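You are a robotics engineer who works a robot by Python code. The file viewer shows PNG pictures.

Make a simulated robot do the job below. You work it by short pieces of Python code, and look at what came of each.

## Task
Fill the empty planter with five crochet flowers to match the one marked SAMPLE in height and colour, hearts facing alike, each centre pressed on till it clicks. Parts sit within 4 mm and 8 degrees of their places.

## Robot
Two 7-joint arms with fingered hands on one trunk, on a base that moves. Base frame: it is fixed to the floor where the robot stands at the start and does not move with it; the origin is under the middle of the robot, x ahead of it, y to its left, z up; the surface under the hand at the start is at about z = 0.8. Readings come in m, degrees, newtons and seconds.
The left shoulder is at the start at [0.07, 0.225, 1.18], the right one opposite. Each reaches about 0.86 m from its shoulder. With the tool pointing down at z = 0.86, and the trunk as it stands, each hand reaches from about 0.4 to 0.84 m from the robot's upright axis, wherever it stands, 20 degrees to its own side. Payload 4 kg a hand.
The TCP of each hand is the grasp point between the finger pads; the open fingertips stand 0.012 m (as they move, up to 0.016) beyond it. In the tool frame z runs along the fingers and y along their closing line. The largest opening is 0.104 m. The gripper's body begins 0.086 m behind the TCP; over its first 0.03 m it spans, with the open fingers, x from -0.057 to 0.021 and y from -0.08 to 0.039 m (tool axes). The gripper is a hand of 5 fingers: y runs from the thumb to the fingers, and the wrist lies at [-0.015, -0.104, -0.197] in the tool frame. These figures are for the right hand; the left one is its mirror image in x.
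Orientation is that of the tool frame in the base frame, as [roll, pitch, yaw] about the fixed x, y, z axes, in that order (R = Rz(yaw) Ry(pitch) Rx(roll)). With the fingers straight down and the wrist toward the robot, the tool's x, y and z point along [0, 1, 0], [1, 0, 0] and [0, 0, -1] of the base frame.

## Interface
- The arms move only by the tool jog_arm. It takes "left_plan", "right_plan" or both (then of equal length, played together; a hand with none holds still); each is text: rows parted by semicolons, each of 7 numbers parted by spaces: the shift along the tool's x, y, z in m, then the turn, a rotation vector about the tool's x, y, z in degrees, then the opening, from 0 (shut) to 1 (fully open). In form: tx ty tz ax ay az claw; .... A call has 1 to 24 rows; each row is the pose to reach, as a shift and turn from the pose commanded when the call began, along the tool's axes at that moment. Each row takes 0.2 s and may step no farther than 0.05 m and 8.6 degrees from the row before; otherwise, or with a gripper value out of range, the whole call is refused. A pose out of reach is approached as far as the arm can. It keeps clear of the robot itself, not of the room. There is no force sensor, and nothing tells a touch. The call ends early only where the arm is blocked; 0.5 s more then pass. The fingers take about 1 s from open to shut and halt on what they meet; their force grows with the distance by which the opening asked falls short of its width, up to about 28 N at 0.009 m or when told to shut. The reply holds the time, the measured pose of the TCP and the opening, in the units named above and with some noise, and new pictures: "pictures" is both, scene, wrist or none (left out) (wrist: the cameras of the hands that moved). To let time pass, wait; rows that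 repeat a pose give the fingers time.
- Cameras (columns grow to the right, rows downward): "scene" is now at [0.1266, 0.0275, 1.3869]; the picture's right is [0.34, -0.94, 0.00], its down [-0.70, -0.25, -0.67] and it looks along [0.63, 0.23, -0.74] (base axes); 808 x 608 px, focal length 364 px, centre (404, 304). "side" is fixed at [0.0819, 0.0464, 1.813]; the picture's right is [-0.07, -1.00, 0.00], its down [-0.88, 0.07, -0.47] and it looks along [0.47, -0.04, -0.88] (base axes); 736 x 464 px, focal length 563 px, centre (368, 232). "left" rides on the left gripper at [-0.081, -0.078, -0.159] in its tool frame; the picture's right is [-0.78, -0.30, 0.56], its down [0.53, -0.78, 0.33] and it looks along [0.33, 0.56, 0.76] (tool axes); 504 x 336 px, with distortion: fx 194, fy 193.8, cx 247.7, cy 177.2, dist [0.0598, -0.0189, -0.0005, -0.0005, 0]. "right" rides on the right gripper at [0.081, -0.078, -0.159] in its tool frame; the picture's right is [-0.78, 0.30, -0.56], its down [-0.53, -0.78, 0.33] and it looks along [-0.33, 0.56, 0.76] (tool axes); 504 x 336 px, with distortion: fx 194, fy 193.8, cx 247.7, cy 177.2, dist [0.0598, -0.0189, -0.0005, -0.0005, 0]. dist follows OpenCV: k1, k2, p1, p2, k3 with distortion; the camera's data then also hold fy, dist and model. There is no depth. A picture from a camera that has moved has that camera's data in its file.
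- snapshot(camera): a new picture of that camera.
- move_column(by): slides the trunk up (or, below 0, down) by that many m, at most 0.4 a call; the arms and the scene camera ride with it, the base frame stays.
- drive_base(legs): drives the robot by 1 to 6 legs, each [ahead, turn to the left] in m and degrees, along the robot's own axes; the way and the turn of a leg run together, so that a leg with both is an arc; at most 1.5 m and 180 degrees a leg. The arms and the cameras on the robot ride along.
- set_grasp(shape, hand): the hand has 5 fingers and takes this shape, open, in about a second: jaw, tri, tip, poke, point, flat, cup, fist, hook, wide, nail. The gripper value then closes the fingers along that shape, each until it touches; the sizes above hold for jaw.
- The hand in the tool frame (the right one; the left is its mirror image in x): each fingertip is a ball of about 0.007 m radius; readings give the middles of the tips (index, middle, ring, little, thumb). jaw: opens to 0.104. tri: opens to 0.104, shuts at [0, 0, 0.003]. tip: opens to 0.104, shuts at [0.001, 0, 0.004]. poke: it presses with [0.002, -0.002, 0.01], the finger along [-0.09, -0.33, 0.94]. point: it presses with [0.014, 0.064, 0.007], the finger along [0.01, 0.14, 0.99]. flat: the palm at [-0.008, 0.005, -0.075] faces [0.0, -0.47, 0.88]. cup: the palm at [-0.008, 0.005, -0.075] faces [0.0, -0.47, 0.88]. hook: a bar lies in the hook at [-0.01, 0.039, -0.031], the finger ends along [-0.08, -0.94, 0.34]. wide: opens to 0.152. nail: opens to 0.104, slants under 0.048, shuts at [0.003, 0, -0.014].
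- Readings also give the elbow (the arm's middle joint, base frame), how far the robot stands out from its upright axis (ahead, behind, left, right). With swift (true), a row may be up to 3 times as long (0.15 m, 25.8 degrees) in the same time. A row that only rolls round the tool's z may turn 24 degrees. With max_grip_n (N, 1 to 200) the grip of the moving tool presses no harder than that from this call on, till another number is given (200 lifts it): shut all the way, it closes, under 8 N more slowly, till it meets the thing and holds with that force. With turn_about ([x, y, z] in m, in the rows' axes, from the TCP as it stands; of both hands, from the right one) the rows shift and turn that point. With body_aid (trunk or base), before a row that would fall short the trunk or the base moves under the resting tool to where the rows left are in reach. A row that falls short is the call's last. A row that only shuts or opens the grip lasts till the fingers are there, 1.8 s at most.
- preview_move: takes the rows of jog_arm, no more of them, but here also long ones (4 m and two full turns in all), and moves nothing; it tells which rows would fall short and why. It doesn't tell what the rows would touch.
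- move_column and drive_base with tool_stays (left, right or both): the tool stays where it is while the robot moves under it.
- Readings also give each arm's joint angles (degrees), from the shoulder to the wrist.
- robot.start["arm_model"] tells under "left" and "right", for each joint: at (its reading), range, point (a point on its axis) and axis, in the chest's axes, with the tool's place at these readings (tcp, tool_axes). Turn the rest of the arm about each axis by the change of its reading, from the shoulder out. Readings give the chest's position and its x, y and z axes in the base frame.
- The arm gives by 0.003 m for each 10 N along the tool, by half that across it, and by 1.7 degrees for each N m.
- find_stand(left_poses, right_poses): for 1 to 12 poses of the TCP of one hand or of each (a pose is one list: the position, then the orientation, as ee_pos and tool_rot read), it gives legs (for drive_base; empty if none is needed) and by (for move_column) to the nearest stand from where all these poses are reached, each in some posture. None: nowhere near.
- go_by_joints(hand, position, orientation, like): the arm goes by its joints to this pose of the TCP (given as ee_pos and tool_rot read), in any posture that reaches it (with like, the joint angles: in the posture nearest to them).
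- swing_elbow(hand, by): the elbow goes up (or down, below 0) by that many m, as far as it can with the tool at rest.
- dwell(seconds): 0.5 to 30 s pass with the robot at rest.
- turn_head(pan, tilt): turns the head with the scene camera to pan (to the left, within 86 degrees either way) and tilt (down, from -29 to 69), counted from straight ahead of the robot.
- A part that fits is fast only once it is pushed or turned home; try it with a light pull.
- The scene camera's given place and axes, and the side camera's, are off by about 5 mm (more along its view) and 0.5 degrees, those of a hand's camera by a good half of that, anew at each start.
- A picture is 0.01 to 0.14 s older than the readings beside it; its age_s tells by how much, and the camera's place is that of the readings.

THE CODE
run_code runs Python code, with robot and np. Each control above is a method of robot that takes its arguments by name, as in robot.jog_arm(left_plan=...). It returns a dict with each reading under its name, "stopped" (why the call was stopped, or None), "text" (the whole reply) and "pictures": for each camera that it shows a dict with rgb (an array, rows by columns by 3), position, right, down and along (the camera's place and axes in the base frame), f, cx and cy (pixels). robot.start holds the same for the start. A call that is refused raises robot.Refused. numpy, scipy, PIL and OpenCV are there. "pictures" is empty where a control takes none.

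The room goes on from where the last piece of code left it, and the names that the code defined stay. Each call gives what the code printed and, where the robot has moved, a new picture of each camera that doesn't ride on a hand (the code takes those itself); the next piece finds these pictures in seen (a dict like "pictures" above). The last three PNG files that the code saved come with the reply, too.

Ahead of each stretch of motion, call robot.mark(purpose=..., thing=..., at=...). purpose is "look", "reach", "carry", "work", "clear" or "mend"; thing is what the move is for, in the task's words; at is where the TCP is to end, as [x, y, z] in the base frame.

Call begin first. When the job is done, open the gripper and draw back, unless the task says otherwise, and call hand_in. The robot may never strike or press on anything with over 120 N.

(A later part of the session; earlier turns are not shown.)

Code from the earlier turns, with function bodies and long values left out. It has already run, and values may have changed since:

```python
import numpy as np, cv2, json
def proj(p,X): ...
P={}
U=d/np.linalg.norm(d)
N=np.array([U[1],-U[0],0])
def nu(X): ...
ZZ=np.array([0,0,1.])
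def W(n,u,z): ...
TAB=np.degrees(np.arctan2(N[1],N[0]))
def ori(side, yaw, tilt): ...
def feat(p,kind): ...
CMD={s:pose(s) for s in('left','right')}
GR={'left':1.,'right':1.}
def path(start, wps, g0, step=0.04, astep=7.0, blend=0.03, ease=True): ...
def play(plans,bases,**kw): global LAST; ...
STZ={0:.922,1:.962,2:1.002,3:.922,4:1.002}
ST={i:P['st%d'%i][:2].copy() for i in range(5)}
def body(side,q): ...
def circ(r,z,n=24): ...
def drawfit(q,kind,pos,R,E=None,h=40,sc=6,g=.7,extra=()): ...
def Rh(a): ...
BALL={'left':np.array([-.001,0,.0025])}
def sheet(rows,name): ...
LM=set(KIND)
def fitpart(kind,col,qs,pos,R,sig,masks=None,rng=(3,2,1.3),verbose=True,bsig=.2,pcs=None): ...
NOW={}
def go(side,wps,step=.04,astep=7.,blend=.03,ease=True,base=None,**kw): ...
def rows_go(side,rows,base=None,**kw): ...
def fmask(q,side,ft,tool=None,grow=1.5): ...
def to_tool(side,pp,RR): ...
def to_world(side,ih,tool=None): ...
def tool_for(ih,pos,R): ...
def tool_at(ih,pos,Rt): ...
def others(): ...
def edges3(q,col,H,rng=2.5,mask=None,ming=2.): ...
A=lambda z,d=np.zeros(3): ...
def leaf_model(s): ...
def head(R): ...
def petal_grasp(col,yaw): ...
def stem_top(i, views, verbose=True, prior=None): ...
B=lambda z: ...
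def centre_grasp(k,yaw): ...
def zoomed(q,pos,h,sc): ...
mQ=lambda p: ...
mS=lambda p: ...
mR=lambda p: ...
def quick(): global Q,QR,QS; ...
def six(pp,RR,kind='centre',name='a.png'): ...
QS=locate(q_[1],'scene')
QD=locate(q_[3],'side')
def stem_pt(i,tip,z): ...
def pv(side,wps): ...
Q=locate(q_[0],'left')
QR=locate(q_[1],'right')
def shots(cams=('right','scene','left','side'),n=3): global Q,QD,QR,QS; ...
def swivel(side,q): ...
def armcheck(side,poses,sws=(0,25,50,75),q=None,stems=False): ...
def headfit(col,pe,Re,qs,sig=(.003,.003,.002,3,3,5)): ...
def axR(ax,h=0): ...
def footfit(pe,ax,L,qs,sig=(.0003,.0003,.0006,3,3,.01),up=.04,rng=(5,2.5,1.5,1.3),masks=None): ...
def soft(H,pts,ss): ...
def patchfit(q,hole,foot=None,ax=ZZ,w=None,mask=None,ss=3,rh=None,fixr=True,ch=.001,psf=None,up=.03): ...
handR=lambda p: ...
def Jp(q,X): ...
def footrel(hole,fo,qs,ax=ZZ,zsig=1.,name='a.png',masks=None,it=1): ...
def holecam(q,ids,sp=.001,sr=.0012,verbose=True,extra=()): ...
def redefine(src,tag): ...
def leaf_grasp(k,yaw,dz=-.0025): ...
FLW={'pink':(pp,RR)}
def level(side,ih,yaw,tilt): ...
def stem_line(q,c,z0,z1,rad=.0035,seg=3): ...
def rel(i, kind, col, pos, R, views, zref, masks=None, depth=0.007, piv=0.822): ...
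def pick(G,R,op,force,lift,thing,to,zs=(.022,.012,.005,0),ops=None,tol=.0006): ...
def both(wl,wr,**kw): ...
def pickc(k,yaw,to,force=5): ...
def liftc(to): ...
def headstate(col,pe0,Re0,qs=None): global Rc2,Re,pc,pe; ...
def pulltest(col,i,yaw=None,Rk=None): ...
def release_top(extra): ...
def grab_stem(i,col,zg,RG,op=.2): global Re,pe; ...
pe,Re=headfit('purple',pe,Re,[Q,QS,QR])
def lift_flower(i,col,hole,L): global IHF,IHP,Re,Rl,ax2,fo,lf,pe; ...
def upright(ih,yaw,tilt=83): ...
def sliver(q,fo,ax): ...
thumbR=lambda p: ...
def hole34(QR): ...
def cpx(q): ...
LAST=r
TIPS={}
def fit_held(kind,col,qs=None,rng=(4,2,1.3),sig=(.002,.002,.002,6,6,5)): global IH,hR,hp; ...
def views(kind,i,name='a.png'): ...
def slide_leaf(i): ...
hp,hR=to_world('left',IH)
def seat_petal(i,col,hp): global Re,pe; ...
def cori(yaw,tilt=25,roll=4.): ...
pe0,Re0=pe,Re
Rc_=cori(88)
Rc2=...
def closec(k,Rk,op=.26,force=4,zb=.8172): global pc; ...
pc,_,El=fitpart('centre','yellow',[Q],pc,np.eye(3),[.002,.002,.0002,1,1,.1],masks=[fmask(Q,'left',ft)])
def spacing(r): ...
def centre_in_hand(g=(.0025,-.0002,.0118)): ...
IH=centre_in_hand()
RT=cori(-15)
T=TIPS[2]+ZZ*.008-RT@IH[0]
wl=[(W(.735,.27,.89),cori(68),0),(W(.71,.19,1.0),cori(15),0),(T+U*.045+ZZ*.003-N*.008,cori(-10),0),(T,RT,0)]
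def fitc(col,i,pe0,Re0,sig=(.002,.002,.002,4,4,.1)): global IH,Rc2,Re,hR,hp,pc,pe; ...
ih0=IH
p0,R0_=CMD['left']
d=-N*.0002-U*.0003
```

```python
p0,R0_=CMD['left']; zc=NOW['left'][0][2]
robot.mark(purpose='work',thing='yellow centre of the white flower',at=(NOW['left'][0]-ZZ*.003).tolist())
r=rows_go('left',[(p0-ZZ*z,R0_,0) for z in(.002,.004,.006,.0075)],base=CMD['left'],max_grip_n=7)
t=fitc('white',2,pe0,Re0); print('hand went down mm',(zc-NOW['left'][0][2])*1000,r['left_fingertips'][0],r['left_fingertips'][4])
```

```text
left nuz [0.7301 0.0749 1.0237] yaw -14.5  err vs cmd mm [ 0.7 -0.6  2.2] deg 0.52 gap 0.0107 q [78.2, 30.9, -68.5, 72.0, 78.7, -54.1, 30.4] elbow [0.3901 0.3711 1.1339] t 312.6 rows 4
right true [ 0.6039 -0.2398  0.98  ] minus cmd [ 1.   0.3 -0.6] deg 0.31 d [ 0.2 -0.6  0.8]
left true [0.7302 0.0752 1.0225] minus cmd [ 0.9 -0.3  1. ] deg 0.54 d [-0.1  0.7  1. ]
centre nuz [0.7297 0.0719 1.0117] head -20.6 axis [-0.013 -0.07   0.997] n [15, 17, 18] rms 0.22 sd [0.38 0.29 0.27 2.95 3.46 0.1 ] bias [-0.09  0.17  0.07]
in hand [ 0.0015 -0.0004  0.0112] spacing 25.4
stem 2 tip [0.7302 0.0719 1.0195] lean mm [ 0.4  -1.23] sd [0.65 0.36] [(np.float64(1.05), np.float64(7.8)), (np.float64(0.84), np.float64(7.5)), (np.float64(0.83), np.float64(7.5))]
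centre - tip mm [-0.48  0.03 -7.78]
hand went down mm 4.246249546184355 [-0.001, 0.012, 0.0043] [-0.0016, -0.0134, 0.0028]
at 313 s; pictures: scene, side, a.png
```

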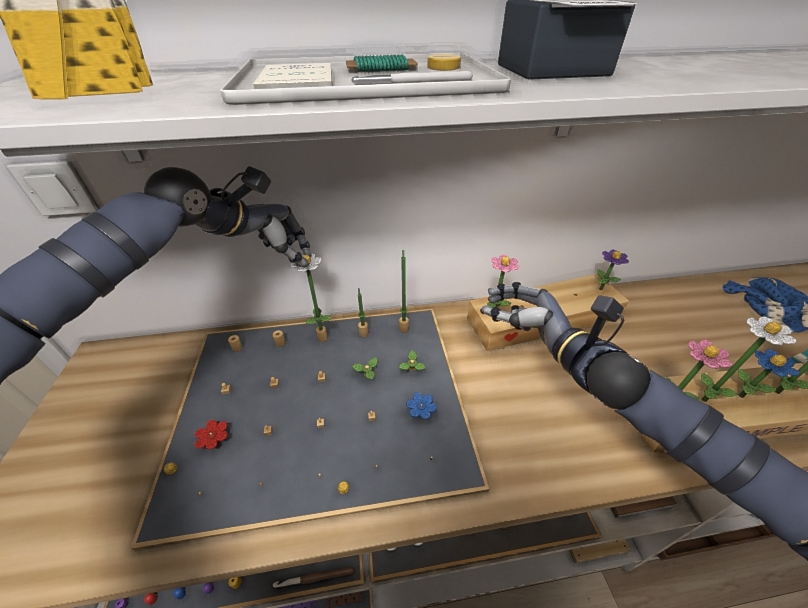

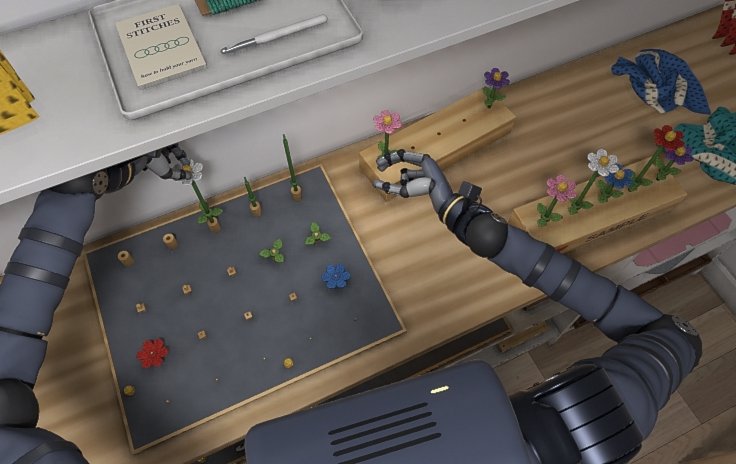

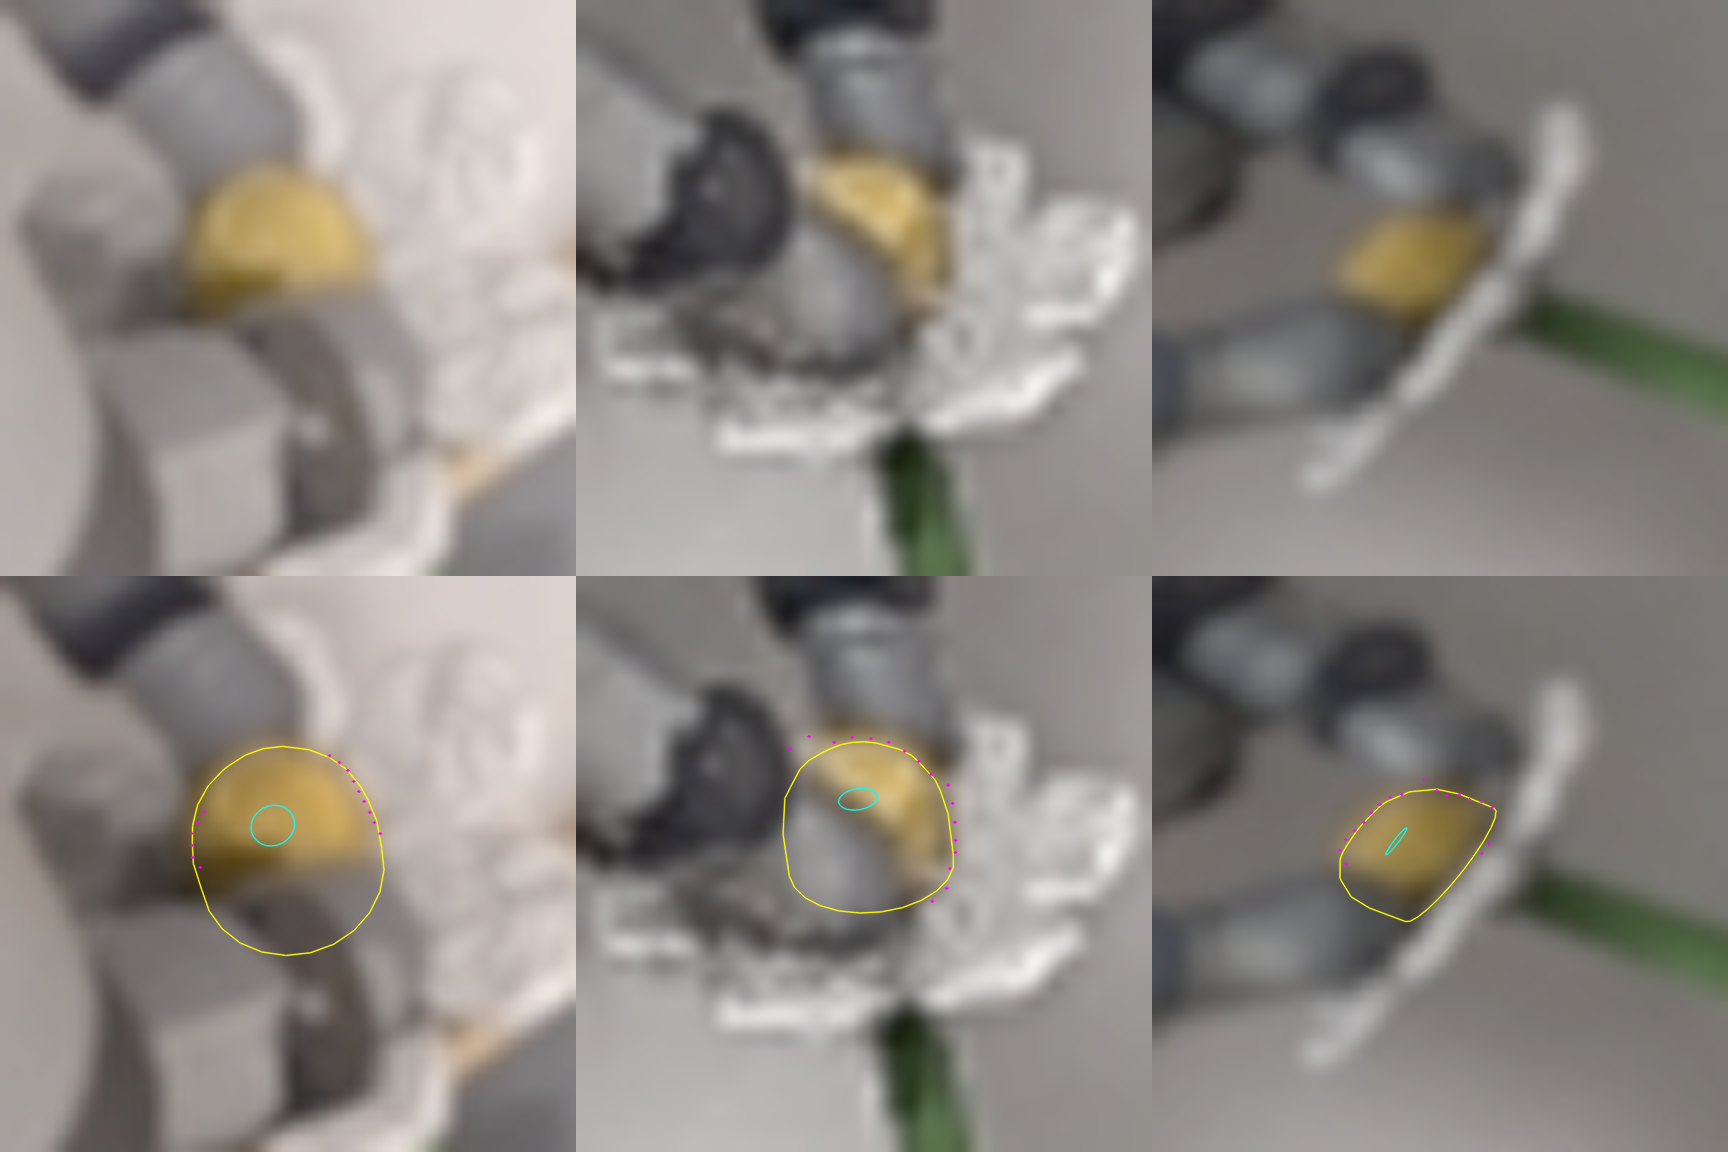

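```python
import inspect
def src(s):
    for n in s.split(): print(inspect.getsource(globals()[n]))
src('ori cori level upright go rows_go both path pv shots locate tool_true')
```

```text
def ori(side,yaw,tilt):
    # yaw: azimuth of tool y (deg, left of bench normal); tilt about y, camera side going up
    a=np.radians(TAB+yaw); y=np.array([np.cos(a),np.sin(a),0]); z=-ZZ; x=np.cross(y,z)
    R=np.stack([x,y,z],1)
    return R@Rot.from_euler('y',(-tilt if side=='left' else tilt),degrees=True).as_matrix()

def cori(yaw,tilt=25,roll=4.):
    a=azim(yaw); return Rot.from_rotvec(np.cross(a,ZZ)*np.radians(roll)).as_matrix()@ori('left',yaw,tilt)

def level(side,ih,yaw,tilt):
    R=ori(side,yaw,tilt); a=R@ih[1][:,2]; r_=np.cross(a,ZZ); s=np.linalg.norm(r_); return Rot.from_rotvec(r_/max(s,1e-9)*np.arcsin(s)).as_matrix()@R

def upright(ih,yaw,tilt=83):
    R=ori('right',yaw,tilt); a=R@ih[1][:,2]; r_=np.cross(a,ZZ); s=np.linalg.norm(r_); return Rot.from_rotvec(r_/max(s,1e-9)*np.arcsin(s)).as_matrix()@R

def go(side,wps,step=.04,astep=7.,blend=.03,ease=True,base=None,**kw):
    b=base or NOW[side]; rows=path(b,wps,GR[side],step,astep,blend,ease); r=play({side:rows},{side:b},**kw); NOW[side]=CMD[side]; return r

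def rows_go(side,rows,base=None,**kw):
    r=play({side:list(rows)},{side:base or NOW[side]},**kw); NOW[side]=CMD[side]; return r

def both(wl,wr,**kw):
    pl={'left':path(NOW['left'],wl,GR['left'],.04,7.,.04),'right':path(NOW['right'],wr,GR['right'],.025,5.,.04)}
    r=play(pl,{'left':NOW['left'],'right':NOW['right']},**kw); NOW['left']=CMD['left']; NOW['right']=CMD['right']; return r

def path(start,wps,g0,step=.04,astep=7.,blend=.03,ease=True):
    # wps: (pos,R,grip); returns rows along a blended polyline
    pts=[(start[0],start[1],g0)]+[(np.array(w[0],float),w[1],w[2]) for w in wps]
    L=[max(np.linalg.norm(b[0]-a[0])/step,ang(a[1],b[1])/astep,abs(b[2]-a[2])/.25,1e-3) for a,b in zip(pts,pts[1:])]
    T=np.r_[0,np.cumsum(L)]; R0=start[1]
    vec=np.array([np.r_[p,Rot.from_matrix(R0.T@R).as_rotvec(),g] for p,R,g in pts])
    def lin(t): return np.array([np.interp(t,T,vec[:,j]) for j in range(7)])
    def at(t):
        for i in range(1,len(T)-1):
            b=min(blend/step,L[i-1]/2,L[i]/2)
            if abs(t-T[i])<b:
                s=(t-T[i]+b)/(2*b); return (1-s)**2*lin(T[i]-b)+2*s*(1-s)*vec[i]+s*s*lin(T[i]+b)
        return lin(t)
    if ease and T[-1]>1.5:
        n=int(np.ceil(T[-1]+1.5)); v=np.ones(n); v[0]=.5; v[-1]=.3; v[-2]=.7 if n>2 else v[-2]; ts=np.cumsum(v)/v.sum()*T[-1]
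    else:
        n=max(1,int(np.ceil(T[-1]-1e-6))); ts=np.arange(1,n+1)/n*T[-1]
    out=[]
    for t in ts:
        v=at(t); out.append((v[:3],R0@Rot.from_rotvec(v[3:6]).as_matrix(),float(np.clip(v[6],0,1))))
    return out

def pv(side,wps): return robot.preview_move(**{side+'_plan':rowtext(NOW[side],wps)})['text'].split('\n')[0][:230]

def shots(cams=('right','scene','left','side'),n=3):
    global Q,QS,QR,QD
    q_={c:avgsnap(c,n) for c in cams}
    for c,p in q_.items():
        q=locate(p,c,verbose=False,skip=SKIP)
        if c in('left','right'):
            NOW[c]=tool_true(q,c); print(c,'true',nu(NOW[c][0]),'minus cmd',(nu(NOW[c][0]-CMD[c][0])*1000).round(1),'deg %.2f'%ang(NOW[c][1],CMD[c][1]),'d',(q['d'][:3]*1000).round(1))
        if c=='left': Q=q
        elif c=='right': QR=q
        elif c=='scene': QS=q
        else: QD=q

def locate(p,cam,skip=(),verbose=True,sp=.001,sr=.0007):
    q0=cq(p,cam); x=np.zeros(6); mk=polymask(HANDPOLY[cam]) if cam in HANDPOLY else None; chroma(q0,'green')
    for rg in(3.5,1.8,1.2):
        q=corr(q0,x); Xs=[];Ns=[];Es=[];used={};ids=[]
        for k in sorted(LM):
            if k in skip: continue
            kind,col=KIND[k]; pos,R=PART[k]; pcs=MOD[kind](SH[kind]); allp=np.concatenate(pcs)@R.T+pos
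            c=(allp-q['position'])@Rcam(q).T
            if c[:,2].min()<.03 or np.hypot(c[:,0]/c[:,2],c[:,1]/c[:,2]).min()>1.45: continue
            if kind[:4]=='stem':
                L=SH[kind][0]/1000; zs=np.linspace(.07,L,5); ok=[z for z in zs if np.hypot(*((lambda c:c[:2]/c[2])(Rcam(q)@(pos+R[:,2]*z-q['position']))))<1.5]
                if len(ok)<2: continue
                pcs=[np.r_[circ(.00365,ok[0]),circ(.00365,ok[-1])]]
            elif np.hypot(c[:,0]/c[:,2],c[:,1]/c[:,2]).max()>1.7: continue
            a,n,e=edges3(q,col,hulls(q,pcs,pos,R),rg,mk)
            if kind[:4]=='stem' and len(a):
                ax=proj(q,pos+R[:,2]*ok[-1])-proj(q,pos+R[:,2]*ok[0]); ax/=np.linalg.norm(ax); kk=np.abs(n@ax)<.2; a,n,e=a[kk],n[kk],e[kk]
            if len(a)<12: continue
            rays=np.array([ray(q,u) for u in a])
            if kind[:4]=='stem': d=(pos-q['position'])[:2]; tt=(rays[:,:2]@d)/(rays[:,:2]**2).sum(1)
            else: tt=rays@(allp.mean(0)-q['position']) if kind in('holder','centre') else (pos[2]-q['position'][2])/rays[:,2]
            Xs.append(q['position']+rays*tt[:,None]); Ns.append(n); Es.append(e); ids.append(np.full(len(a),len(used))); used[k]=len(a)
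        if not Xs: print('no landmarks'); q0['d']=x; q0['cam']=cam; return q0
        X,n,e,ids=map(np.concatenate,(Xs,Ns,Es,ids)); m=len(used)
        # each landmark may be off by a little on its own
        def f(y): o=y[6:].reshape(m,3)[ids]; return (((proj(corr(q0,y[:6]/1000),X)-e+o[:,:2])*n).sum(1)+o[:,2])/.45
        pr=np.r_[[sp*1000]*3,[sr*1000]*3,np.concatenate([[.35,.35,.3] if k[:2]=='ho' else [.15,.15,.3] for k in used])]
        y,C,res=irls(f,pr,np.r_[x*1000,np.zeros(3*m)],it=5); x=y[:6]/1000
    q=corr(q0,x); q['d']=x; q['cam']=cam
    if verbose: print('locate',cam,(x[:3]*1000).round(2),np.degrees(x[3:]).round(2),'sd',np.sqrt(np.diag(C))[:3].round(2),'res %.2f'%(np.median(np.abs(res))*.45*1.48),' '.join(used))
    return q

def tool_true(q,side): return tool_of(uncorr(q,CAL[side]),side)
at 313 s; pictures: none, as the robot has not moved
```

```python
shots(n=3); Qa,QSa,QRa=Q,QS,QR
p0,Rk=CMD['left']; print(nu(p0),nu(NOW['left'][0]),nu(pe0))
robot.mark(purpose='work',thing='yellow centre of the white flower',at=(p0+ZZ*.0095).tolist())
r=rows_go('left',[(p0+ZZ*.003,Rk,0),(p0+ZZ*.006,Rk,0),(p0+ZZ*.0095,Rk,0)],base=CMD['left'],max_grip_n=3.5)
print(spacing(r))
shots(n=3)
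X=np.r_[ST[2],1.012]
sheet([[drawfit(q,None,X,np.eye(3),h=h,sc=s) for q,h,s in((Qa,36,8),(QSa,24,12),(QRa,24,12))],[drawfit(q,None,X,np.eye(3),h=h,sc=s) for q,h,s in((Q,36,8),(QS,24,12),(QR,24,12))]],'b.png')
headstate('white',pe0+ZZ*.004,Re0)
lfz=fitpart('leaf','green',[QS,QR],np.r_[ST[2],.877],Rh(8+TAB) if False else Rh(8),[.002,.002,.004,2,2,8],rng=(6,4,2,1.3))
```

```text
right true [ 0.604  -0.2398  0.98  ] minus cmd [ 1.   0.3 -0.6] deg 0.31 d [ 0.2 -0.6  0.8]
left true [0.7302 0.0753 1.0225] minus cmd [ 0.9 -0.2  1. ] deg 0.54 d [-0.1  0.7  1. ]
[0.7293 0.0755 1.0216] [0.7302 0.0753 1.0225] [0.7286 0.0731 1.0112]
left nuz [0.7292 0.0753 1.0283] yaw -14.5  err vs cmd mm [-0.1 -0.2 -2.7] deg 0.66 gap 0.0123 q [78.8, 30.9, -68.3, 72.1, 78.8, -55.0, 30.7] elbow [0.3891 0.3696 1.1326] t 313.7 rows 3
25.9
right true [ 0.6042 -0.2397  0.9806] minus cmd [ 1.2  0.5 -0. ] deg 0.19 d [ 0.1  0.4 -0.5]
left true [0.7298 0.0754 1.028 ] minus cmd [ 0.5 -0.1 -3. ] deg 0.66 d [-0.4 -0.2  0.6]
petal nuz [0.7295 0.0728 1.014 ] head -21.5 axis [ 0.014 -0.011  1.   ] n [52, 30, 55] rms 0.33 sd [0.18 0.16 0.19 0.79 0.47 0.35] bias [-0.09 -0.07  0.16]
centre nuz [0.7297 0.0726 1.0153] head -21.5 axis [ 0.004 -0.053  0.999] n [16, 7, 13] rms 0.26 sd [0.35 0.26 0.29 2.34 2.7  0.1 ] bias [-0.01 -0.01  0.22]
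centre - petal mm [ 0.15 -0.12  1.3 ]
leaf nuz [0.7291 0.0733 0.8781] head 6.4 axis [-0.002  0.005  1.   ] n [52, 59] rms 0.44 sd [0.35 0.42 0.29 0.74 0.76 0.74] bias [0.1  0.27]
at 314 s; pictures: scene, side, b.png, a.png
```

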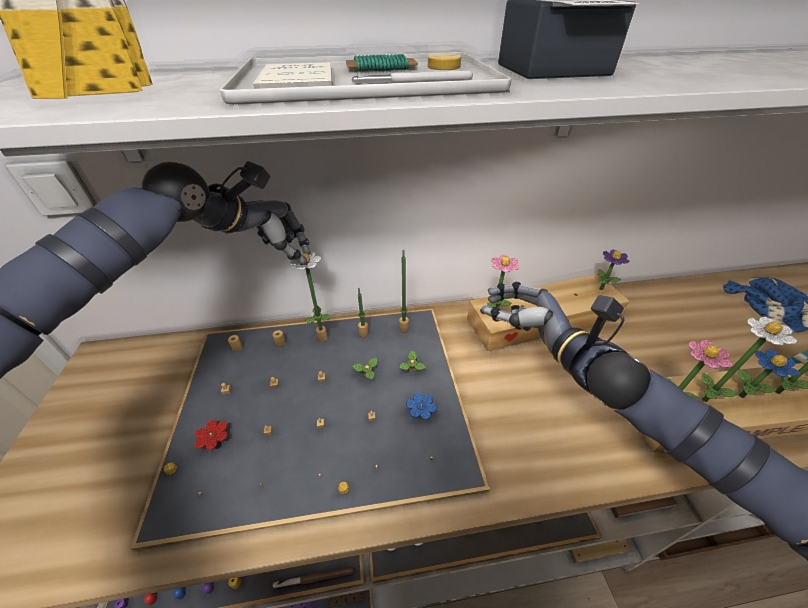

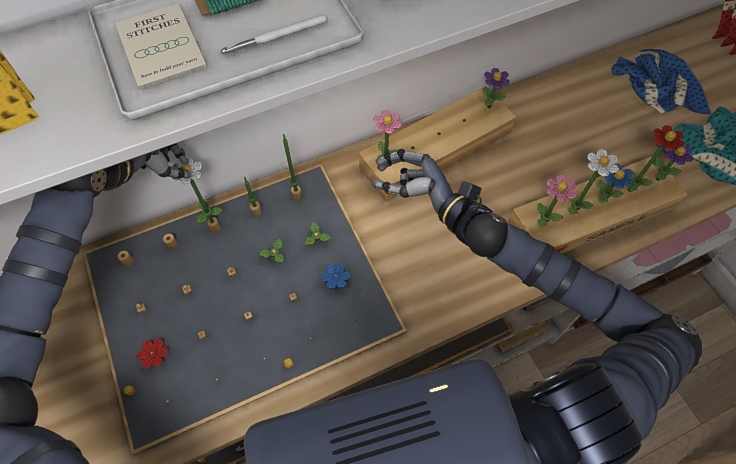

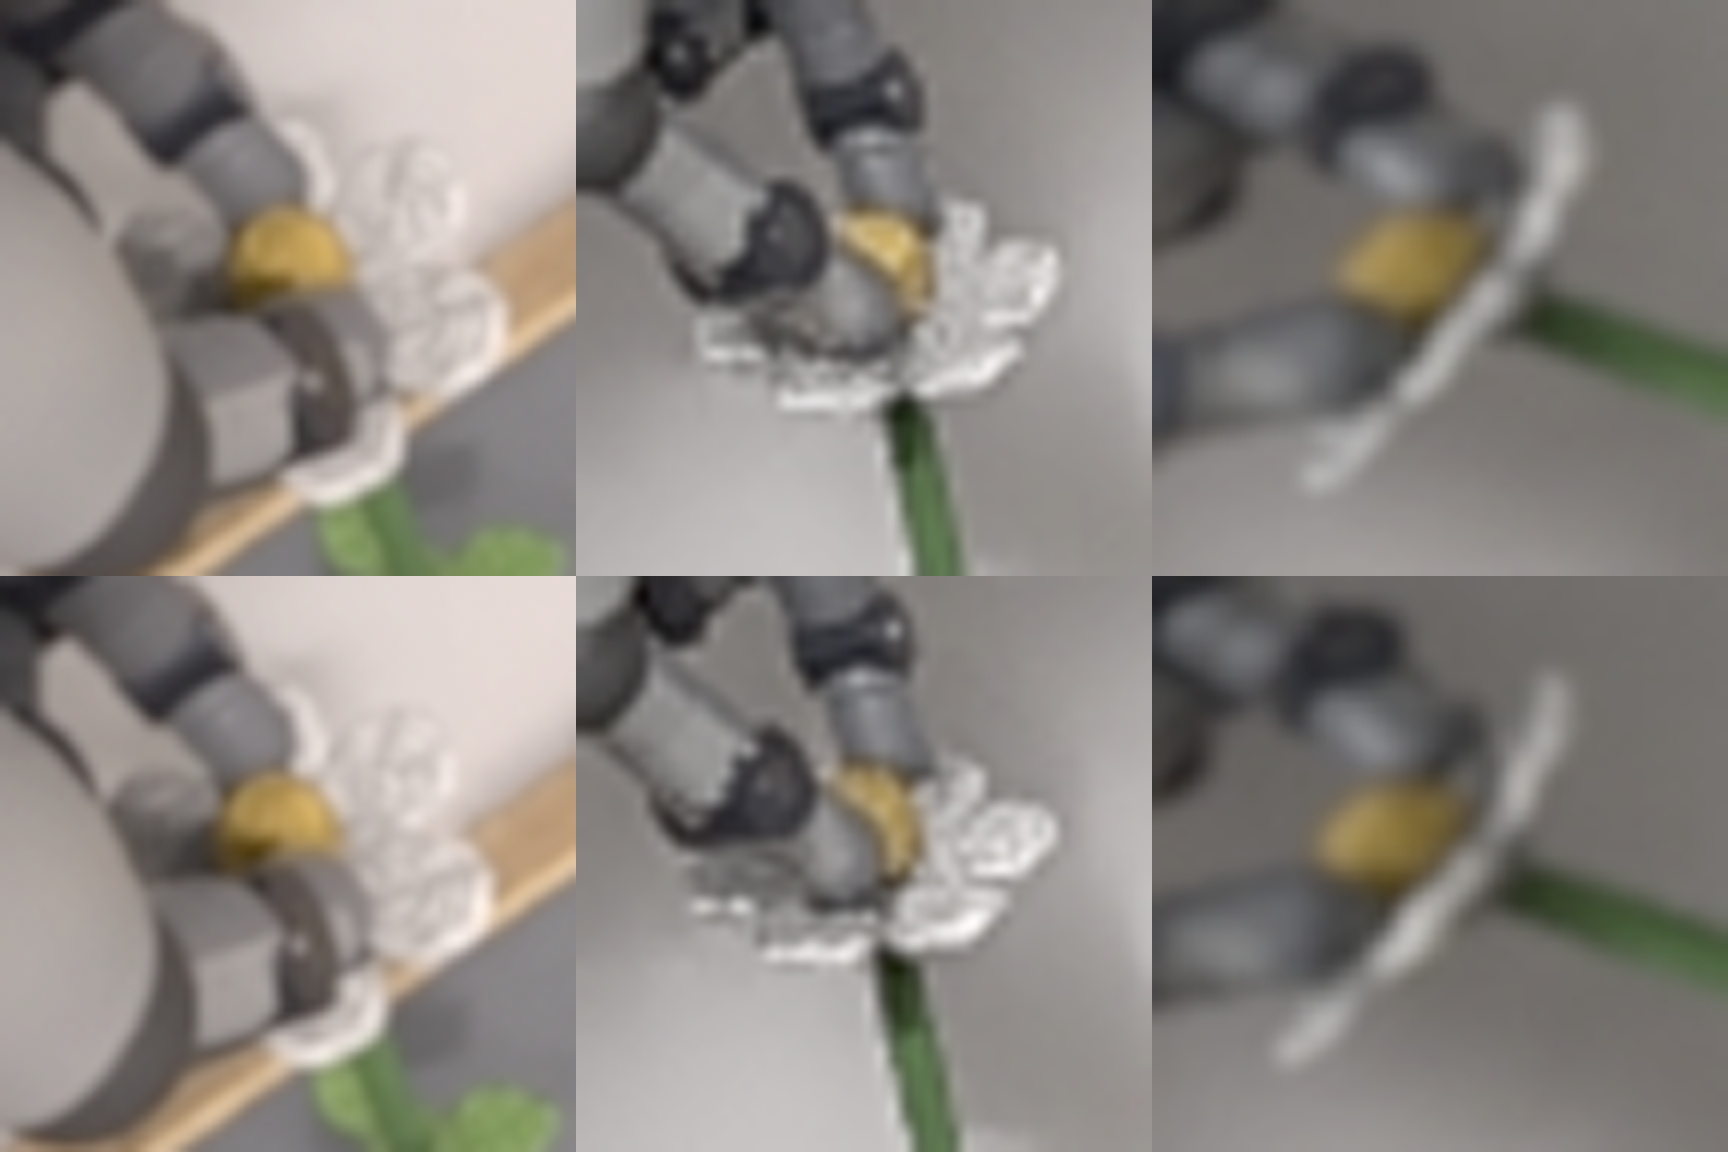

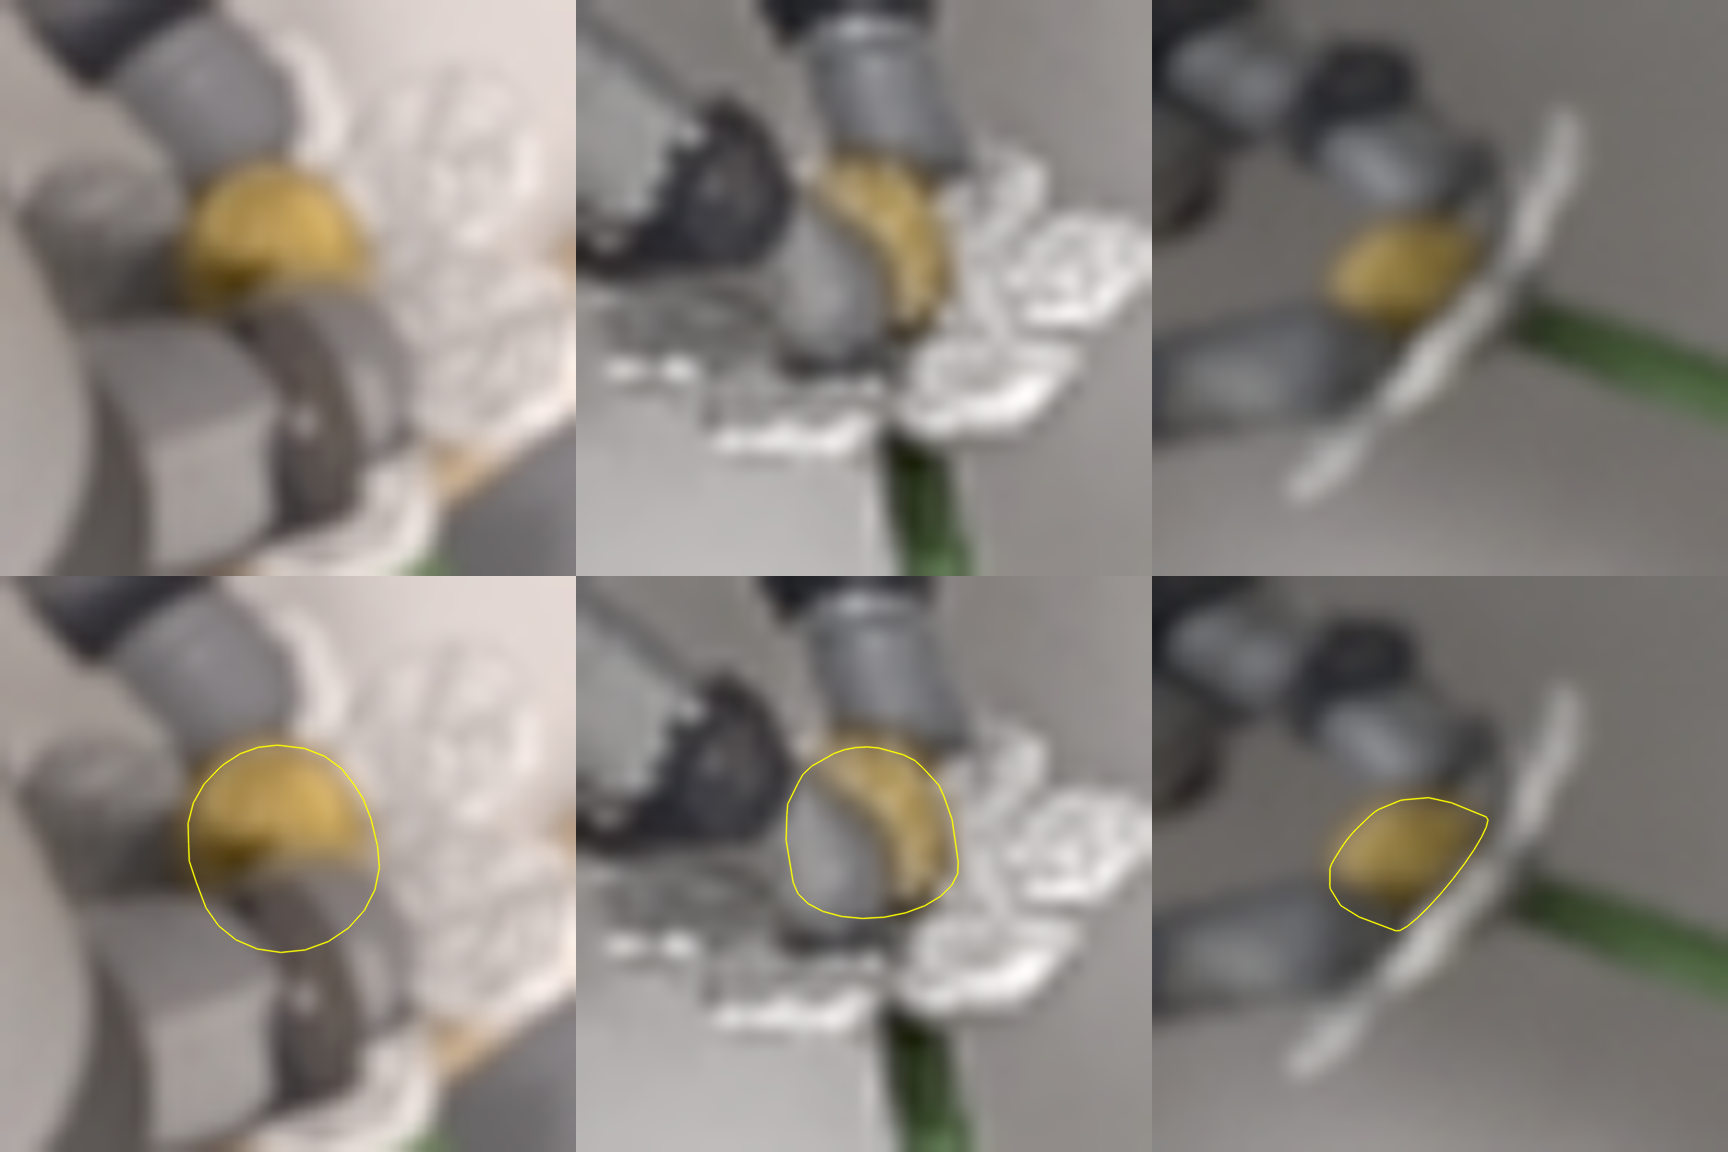

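```python
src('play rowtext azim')
l0=fitpart('leaf','green',[QSa,QRa],np.r_[ST[2],.876],Rh(7),[.002,.002,.004,2,2,8],rng=(6,4,2,1.3))
RG=ori('right',-55,83); G=np.r_[ST[2],.93]-RG@BALL['right']; PRE=G-RG[:,2]*.03
print('swivel now',swivel('right',np.array(LAST['right_joint angles'])),LAST['right_joint angles'],body('right',np.array(LAST['right_joint angles'])))
armcheck('right',[(W(.62,-.01,.945),ori('right',-52,82)),(G,RG),(G+ZZ*.057,RG),(W(.62,-.1,.99),ori('right',-57,83)),(P['h1']+ZZ*.13,ori('right',-57,83)),(P['h1']+ZZ*.088,ori('right',-57,83))],sws=(15,30,45,60))
print(pv('right',[(W(.62,-.01,.945),ori('right',-52,82),.2),(G,RG,.2)]))
print(FLW)
```

```text
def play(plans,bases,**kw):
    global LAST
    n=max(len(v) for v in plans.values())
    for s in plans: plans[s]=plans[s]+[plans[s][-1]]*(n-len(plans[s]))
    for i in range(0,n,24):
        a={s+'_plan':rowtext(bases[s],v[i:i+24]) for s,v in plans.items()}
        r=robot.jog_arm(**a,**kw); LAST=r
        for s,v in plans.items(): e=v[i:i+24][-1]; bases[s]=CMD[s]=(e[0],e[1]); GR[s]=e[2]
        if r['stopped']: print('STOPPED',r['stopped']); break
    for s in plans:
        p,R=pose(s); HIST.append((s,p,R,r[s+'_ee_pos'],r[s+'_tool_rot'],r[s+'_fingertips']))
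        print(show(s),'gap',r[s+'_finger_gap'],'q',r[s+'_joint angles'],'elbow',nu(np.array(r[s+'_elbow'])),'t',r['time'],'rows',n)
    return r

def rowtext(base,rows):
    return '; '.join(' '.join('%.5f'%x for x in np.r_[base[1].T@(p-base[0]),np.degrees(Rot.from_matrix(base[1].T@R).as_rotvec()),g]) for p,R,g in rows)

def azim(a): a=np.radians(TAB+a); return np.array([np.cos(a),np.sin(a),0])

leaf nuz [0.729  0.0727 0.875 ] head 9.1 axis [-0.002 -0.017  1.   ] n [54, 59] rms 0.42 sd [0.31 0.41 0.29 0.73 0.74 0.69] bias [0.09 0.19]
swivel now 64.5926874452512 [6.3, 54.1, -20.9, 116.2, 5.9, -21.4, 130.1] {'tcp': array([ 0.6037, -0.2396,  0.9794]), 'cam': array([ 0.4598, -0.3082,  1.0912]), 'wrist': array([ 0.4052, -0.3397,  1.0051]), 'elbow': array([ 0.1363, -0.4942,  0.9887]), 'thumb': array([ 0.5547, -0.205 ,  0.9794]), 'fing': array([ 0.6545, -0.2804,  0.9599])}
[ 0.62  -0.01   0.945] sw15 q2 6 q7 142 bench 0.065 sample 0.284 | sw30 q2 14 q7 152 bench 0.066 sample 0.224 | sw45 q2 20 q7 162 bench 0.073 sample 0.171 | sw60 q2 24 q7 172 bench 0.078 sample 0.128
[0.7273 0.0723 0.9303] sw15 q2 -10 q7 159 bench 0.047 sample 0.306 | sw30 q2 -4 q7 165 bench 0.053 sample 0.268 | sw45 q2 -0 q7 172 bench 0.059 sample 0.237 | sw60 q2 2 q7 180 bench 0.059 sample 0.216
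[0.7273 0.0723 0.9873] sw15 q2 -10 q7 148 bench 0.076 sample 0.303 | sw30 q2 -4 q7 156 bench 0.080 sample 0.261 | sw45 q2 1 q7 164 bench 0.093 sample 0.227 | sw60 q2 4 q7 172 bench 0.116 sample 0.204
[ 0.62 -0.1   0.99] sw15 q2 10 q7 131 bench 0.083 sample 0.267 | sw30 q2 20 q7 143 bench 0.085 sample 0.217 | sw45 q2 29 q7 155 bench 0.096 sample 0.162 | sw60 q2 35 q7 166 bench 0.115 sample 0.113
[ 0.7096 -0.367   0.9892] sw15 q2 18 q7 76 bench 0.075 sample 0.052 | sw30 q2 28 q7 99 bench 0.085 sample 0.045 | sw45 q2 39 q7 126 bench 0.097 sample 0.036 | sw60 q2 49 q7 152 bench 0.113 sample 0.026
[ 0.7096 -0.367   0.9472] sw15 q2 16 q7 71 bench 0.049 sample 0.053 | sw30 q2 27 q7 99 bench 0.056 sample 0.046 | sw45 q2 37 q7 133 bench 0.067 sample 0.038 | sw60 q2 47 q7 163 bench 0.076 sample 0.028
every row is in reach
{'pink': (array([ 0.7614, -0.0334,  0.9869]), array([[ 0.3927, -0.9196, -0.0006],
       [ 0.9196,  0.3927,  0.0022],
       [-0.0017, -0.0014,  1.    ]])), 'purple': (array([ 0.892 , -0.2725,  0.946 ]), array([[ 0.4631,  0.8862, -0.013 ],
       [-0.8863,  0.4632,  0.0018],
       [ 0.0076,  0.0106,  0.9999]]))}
at 314 s; pictures: scene, side
```

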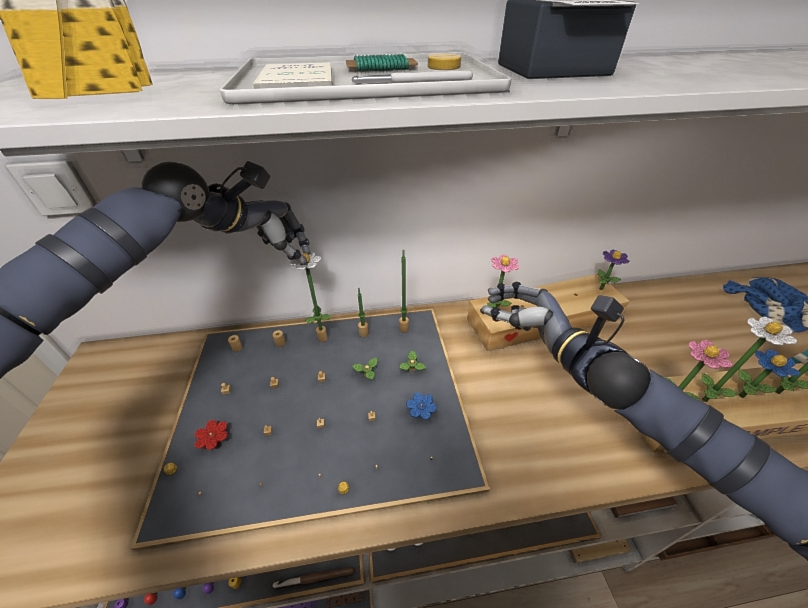

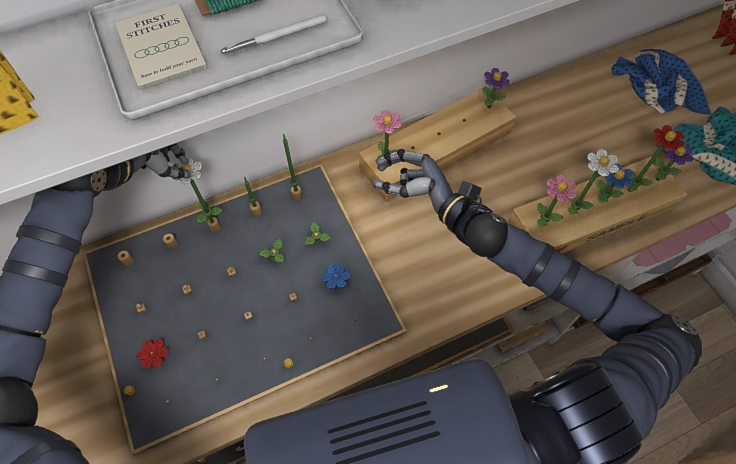

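```python
print([(j['at'],j['range']) for j in robot.start['arm_model']['right']['joints']] if 'joints' in robot.start['arm_model']['right'] else robot.start['arm_model']['right'].keys())
for k in ('stem2',): LM.discard(k)
PARK=(W(.615,.215,.985),ori('left',10,25),.32)
p0,Rk=CMD['left']; p1=p0-ZZ*.0038
rl=[(p1,Rk,0),(p1,Rk,.3)]+path((p1,Rk),[(p1+ZZ*.019,Rk,.3),(p1+ZZ*.019+U*.055-N*.02,Rk,.3),PARK],.3,.035,7.,.015)
RG=ori('right',-55,83); G=np.r_[ST[2],.93]-RG@BALL['right']; PRE=G-RG[:,2]*.03
rr=path(NOW['right'],[(W(.62,-.01,.945),ori('right',-52,82),.22),(PRE,RG,.2)],GR['right'],.032,5.,.05)
print(len(rl),len(rr))
rr=[(NOW['right'][0],NOW['right'][1],GR['right'])]*2+rr
robot.mark(purpose='clear',thing='white flower',at=PARK[0].tolist())
r=play({'left':rl[:2]},{'left':CMD['left']})
robot.mark(purpose='reach',thing='stem of the white flower',at=G.tolist())
r=play({'left':rl[2:],'right':rr[2:]},{'left':CMD['left'],'right':NOW['right']})
shots(n=3); print('swivel',swivel('right',np.array(LAST['right_joint angles'])))
pe,Re=headfit('white',np.r_[ST[2],1.0105],Re,[Q,QS,QR])
sheet([[Q['rgb'],QR['rgb']],[drawfit(Q,'petal',pe,Re,h=30,sc=6),drawfit(QS,'petal',pe,Re,h=24,sc=7),drawfit(QR,'petal',pe,Re,h=45,sc=4)]],'a.png')
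```

```text
dict_keys(['at', 'range', 'point', 'axis', 'slides', 'tcp', 'tool_axes'])
10 13
left nuz [0.7308 0.0756 1.0256] yaw -14.5  err vs cmd mm [ 1.5  0.1 -1.7] deg 0.59 gap 0.0315 q [78.5, 30.9, -68.3, 72.0, 78.7, -54.7, 30.6] elbow [0.3862 0.3717 1.134 ] t 315.4 rows 2
left nuz [0.6139 0.2149 0.984 ] yaw 10.2  err vs cmd mm [-1.1 -0.1 -1. ] deg 0.52 gap 0.0335 q [69.3, 61.8, -69.3, 109.8, 59.2, -57.2, 70.5] elbow [0.2653 0.5019 1.129 ] t 318.5 rows 13
right nuz [0.7011 0.0557 0.9336] yaw -54.8  err vs cmd mm [-1.8  0.5 -0.4] deg 0.20 gap 0.0209 q [29.0, -3.4, -47.8, 78.7, -54.9, -52.6, 157.7] elbow [ 0.2678 -0.1967  0.9068] t 318.5 rows 13
right true [0.7018 0.056  0.9337] minus cmd [-1.   0.7 -0.2] deg 0.19 d [-0.6 -0.   0.6]
left true [0.6157 0.2152 0.9832] minus cmd [ 0.7  0.2 -1.8] deg 0.49 d [-0.5 -1.2  1.8]
swivel 21.47828645717395
petal nuz [0.7286 0.0732 1.0111] head -22.0 axis [-0.012 -0.002  1.   ] n [111, 60, 111] rms 0.32 sd [0.13 0.08 0.06 0.19 0.24 0.32] bias [-0.44 -0.17  0.19]
at 318 s; pictures: scene, side, a.png
```

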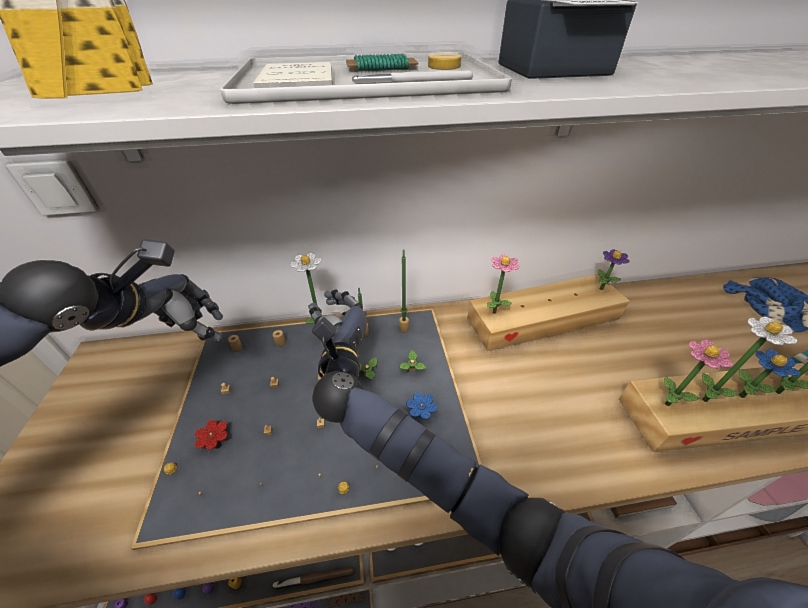

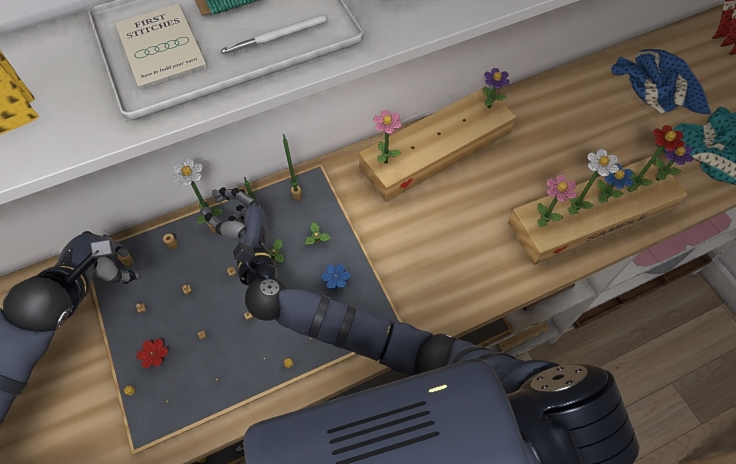

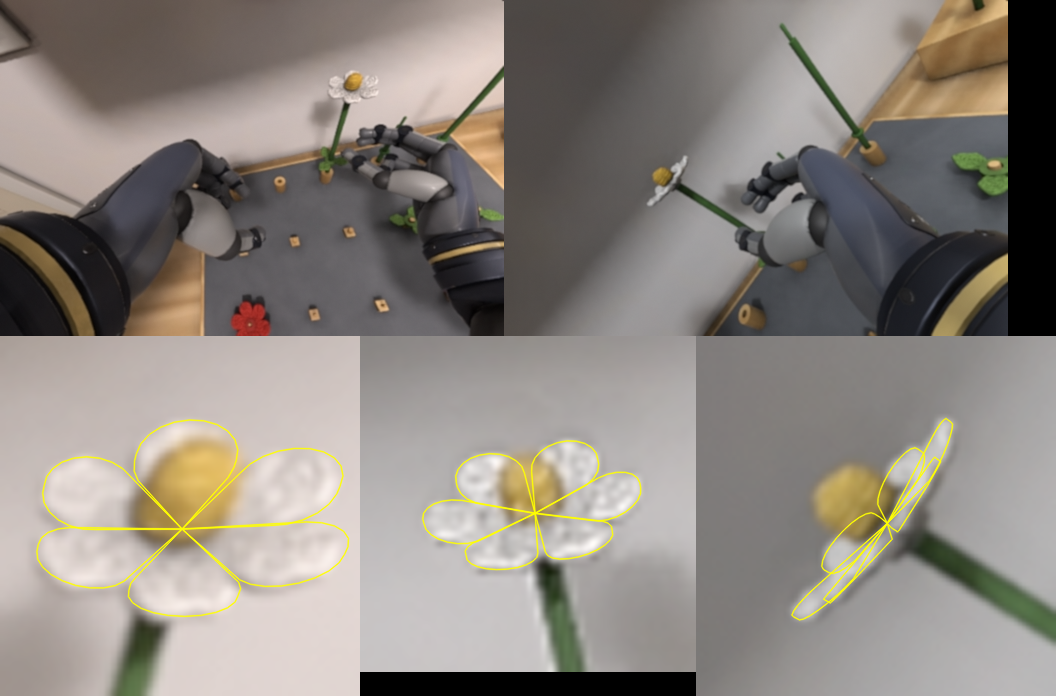

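```python
print(robot.start['arm_model']['right']['range'])
pc,Rc2,El=fitpart('centre','yellow',[Q,QS,QR],pe+Re[:,2]*.002,Re,[.0007,.0007,.003,1,1,.1],rng=(4,2,1.3))
r=grab_stem(2,'white',.93,RG)
```

```text
[[-66.0, 170.0], [-23.0, 147.0], [-147.0, 147.0], [2.0, 144.0], [-164.0, 164.0], [-115.0, 115.0], [-172.0, 172.0]]
centre nuz [0.7295 0.0733 1.0119] head -22.1 axis [-0.012 -0.003  1.   ] n [39, 29, 45] rms 0.38 sd [0.18 0.12 0.12 0.92 0.93 0.1 ] bias [-0.19  0.04  0.01]
right nuz [0.7258 0.0726 0.9299] yaw -55.0  err vs cmd mm [-0.7  0.3 -0.4] deg 0.14 gap 0.0209 q [36.9, -4.1, -54.2, 69.3, -52.2, -54.5, 165.4] elbow [ 0.3025 -0.1931  0.9285] t 319.7 rows 4
right true [0.728  0.0722 0.9306] minus cmd [ 1.5 -0.1  0.2] deg 0.12 d [-1.  -1.   1.7]
left true [0.6157 0.2152 0.9835] minus cmd [ 0.7  0.2 -1.5] deg 0.48 d [-0.4 -1.3  1.5]
petal nuz [0.7282 0.0733 1.0118] head -21.8 axis [-0.009 -0.003  1.   ] n [109, 55, 125] rms 0.36 sd [0.14 0.09 0.05 0.17 0.23 0.32] bias [-0.43 -0.11  0.23]
off in tool mm [-0.39 -1.12 -1.25]
right nuz [0.7244 0.0721 0.9289] yaw -54.9  err vs cmd mm [-0.4 -0.5 -1.4] deg 0.16 gap 0.0021 q [37.5, -3.2, -55.9, 69.9, -51.1, -55.7, 166.1] elbow [ 0.3092 -0.1957  0.9305] t 321.4 rows 2
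right true [0.7259 0.0716 0.9305] minus cmd [ 1.  -1.   0.2] deg 0.13 d [-1.4 -1.5  0.6]
left true [0.6156 0.2154 0.9835] minus cmd [ 0.6  0.4 -1.5] deg 0.48 d [-0.4 -1.3  1.4]
petal nuz [0.7305 0.0754 1.0115] head -16.0 axis [0.001 0.002 1.   ] n [111, 65, 119] rms 0.33 sd [0.14 0.08 0.05 0.17 0.23 0.31] bias [-0.45 -0.22  0.22]
stem in tool [0.0001 0.0001 0.0053] [[0.0088, 0.0092, 0.004], [-0.0092, 0.0091, 0.0049], [-0.0249, -0.0068, -0.0588], [-0.0361, -0.0078, -0.0644], [0.0004, -0.0103, 0.0023]]
at 321 s; pictures: scene, side, a.png
```

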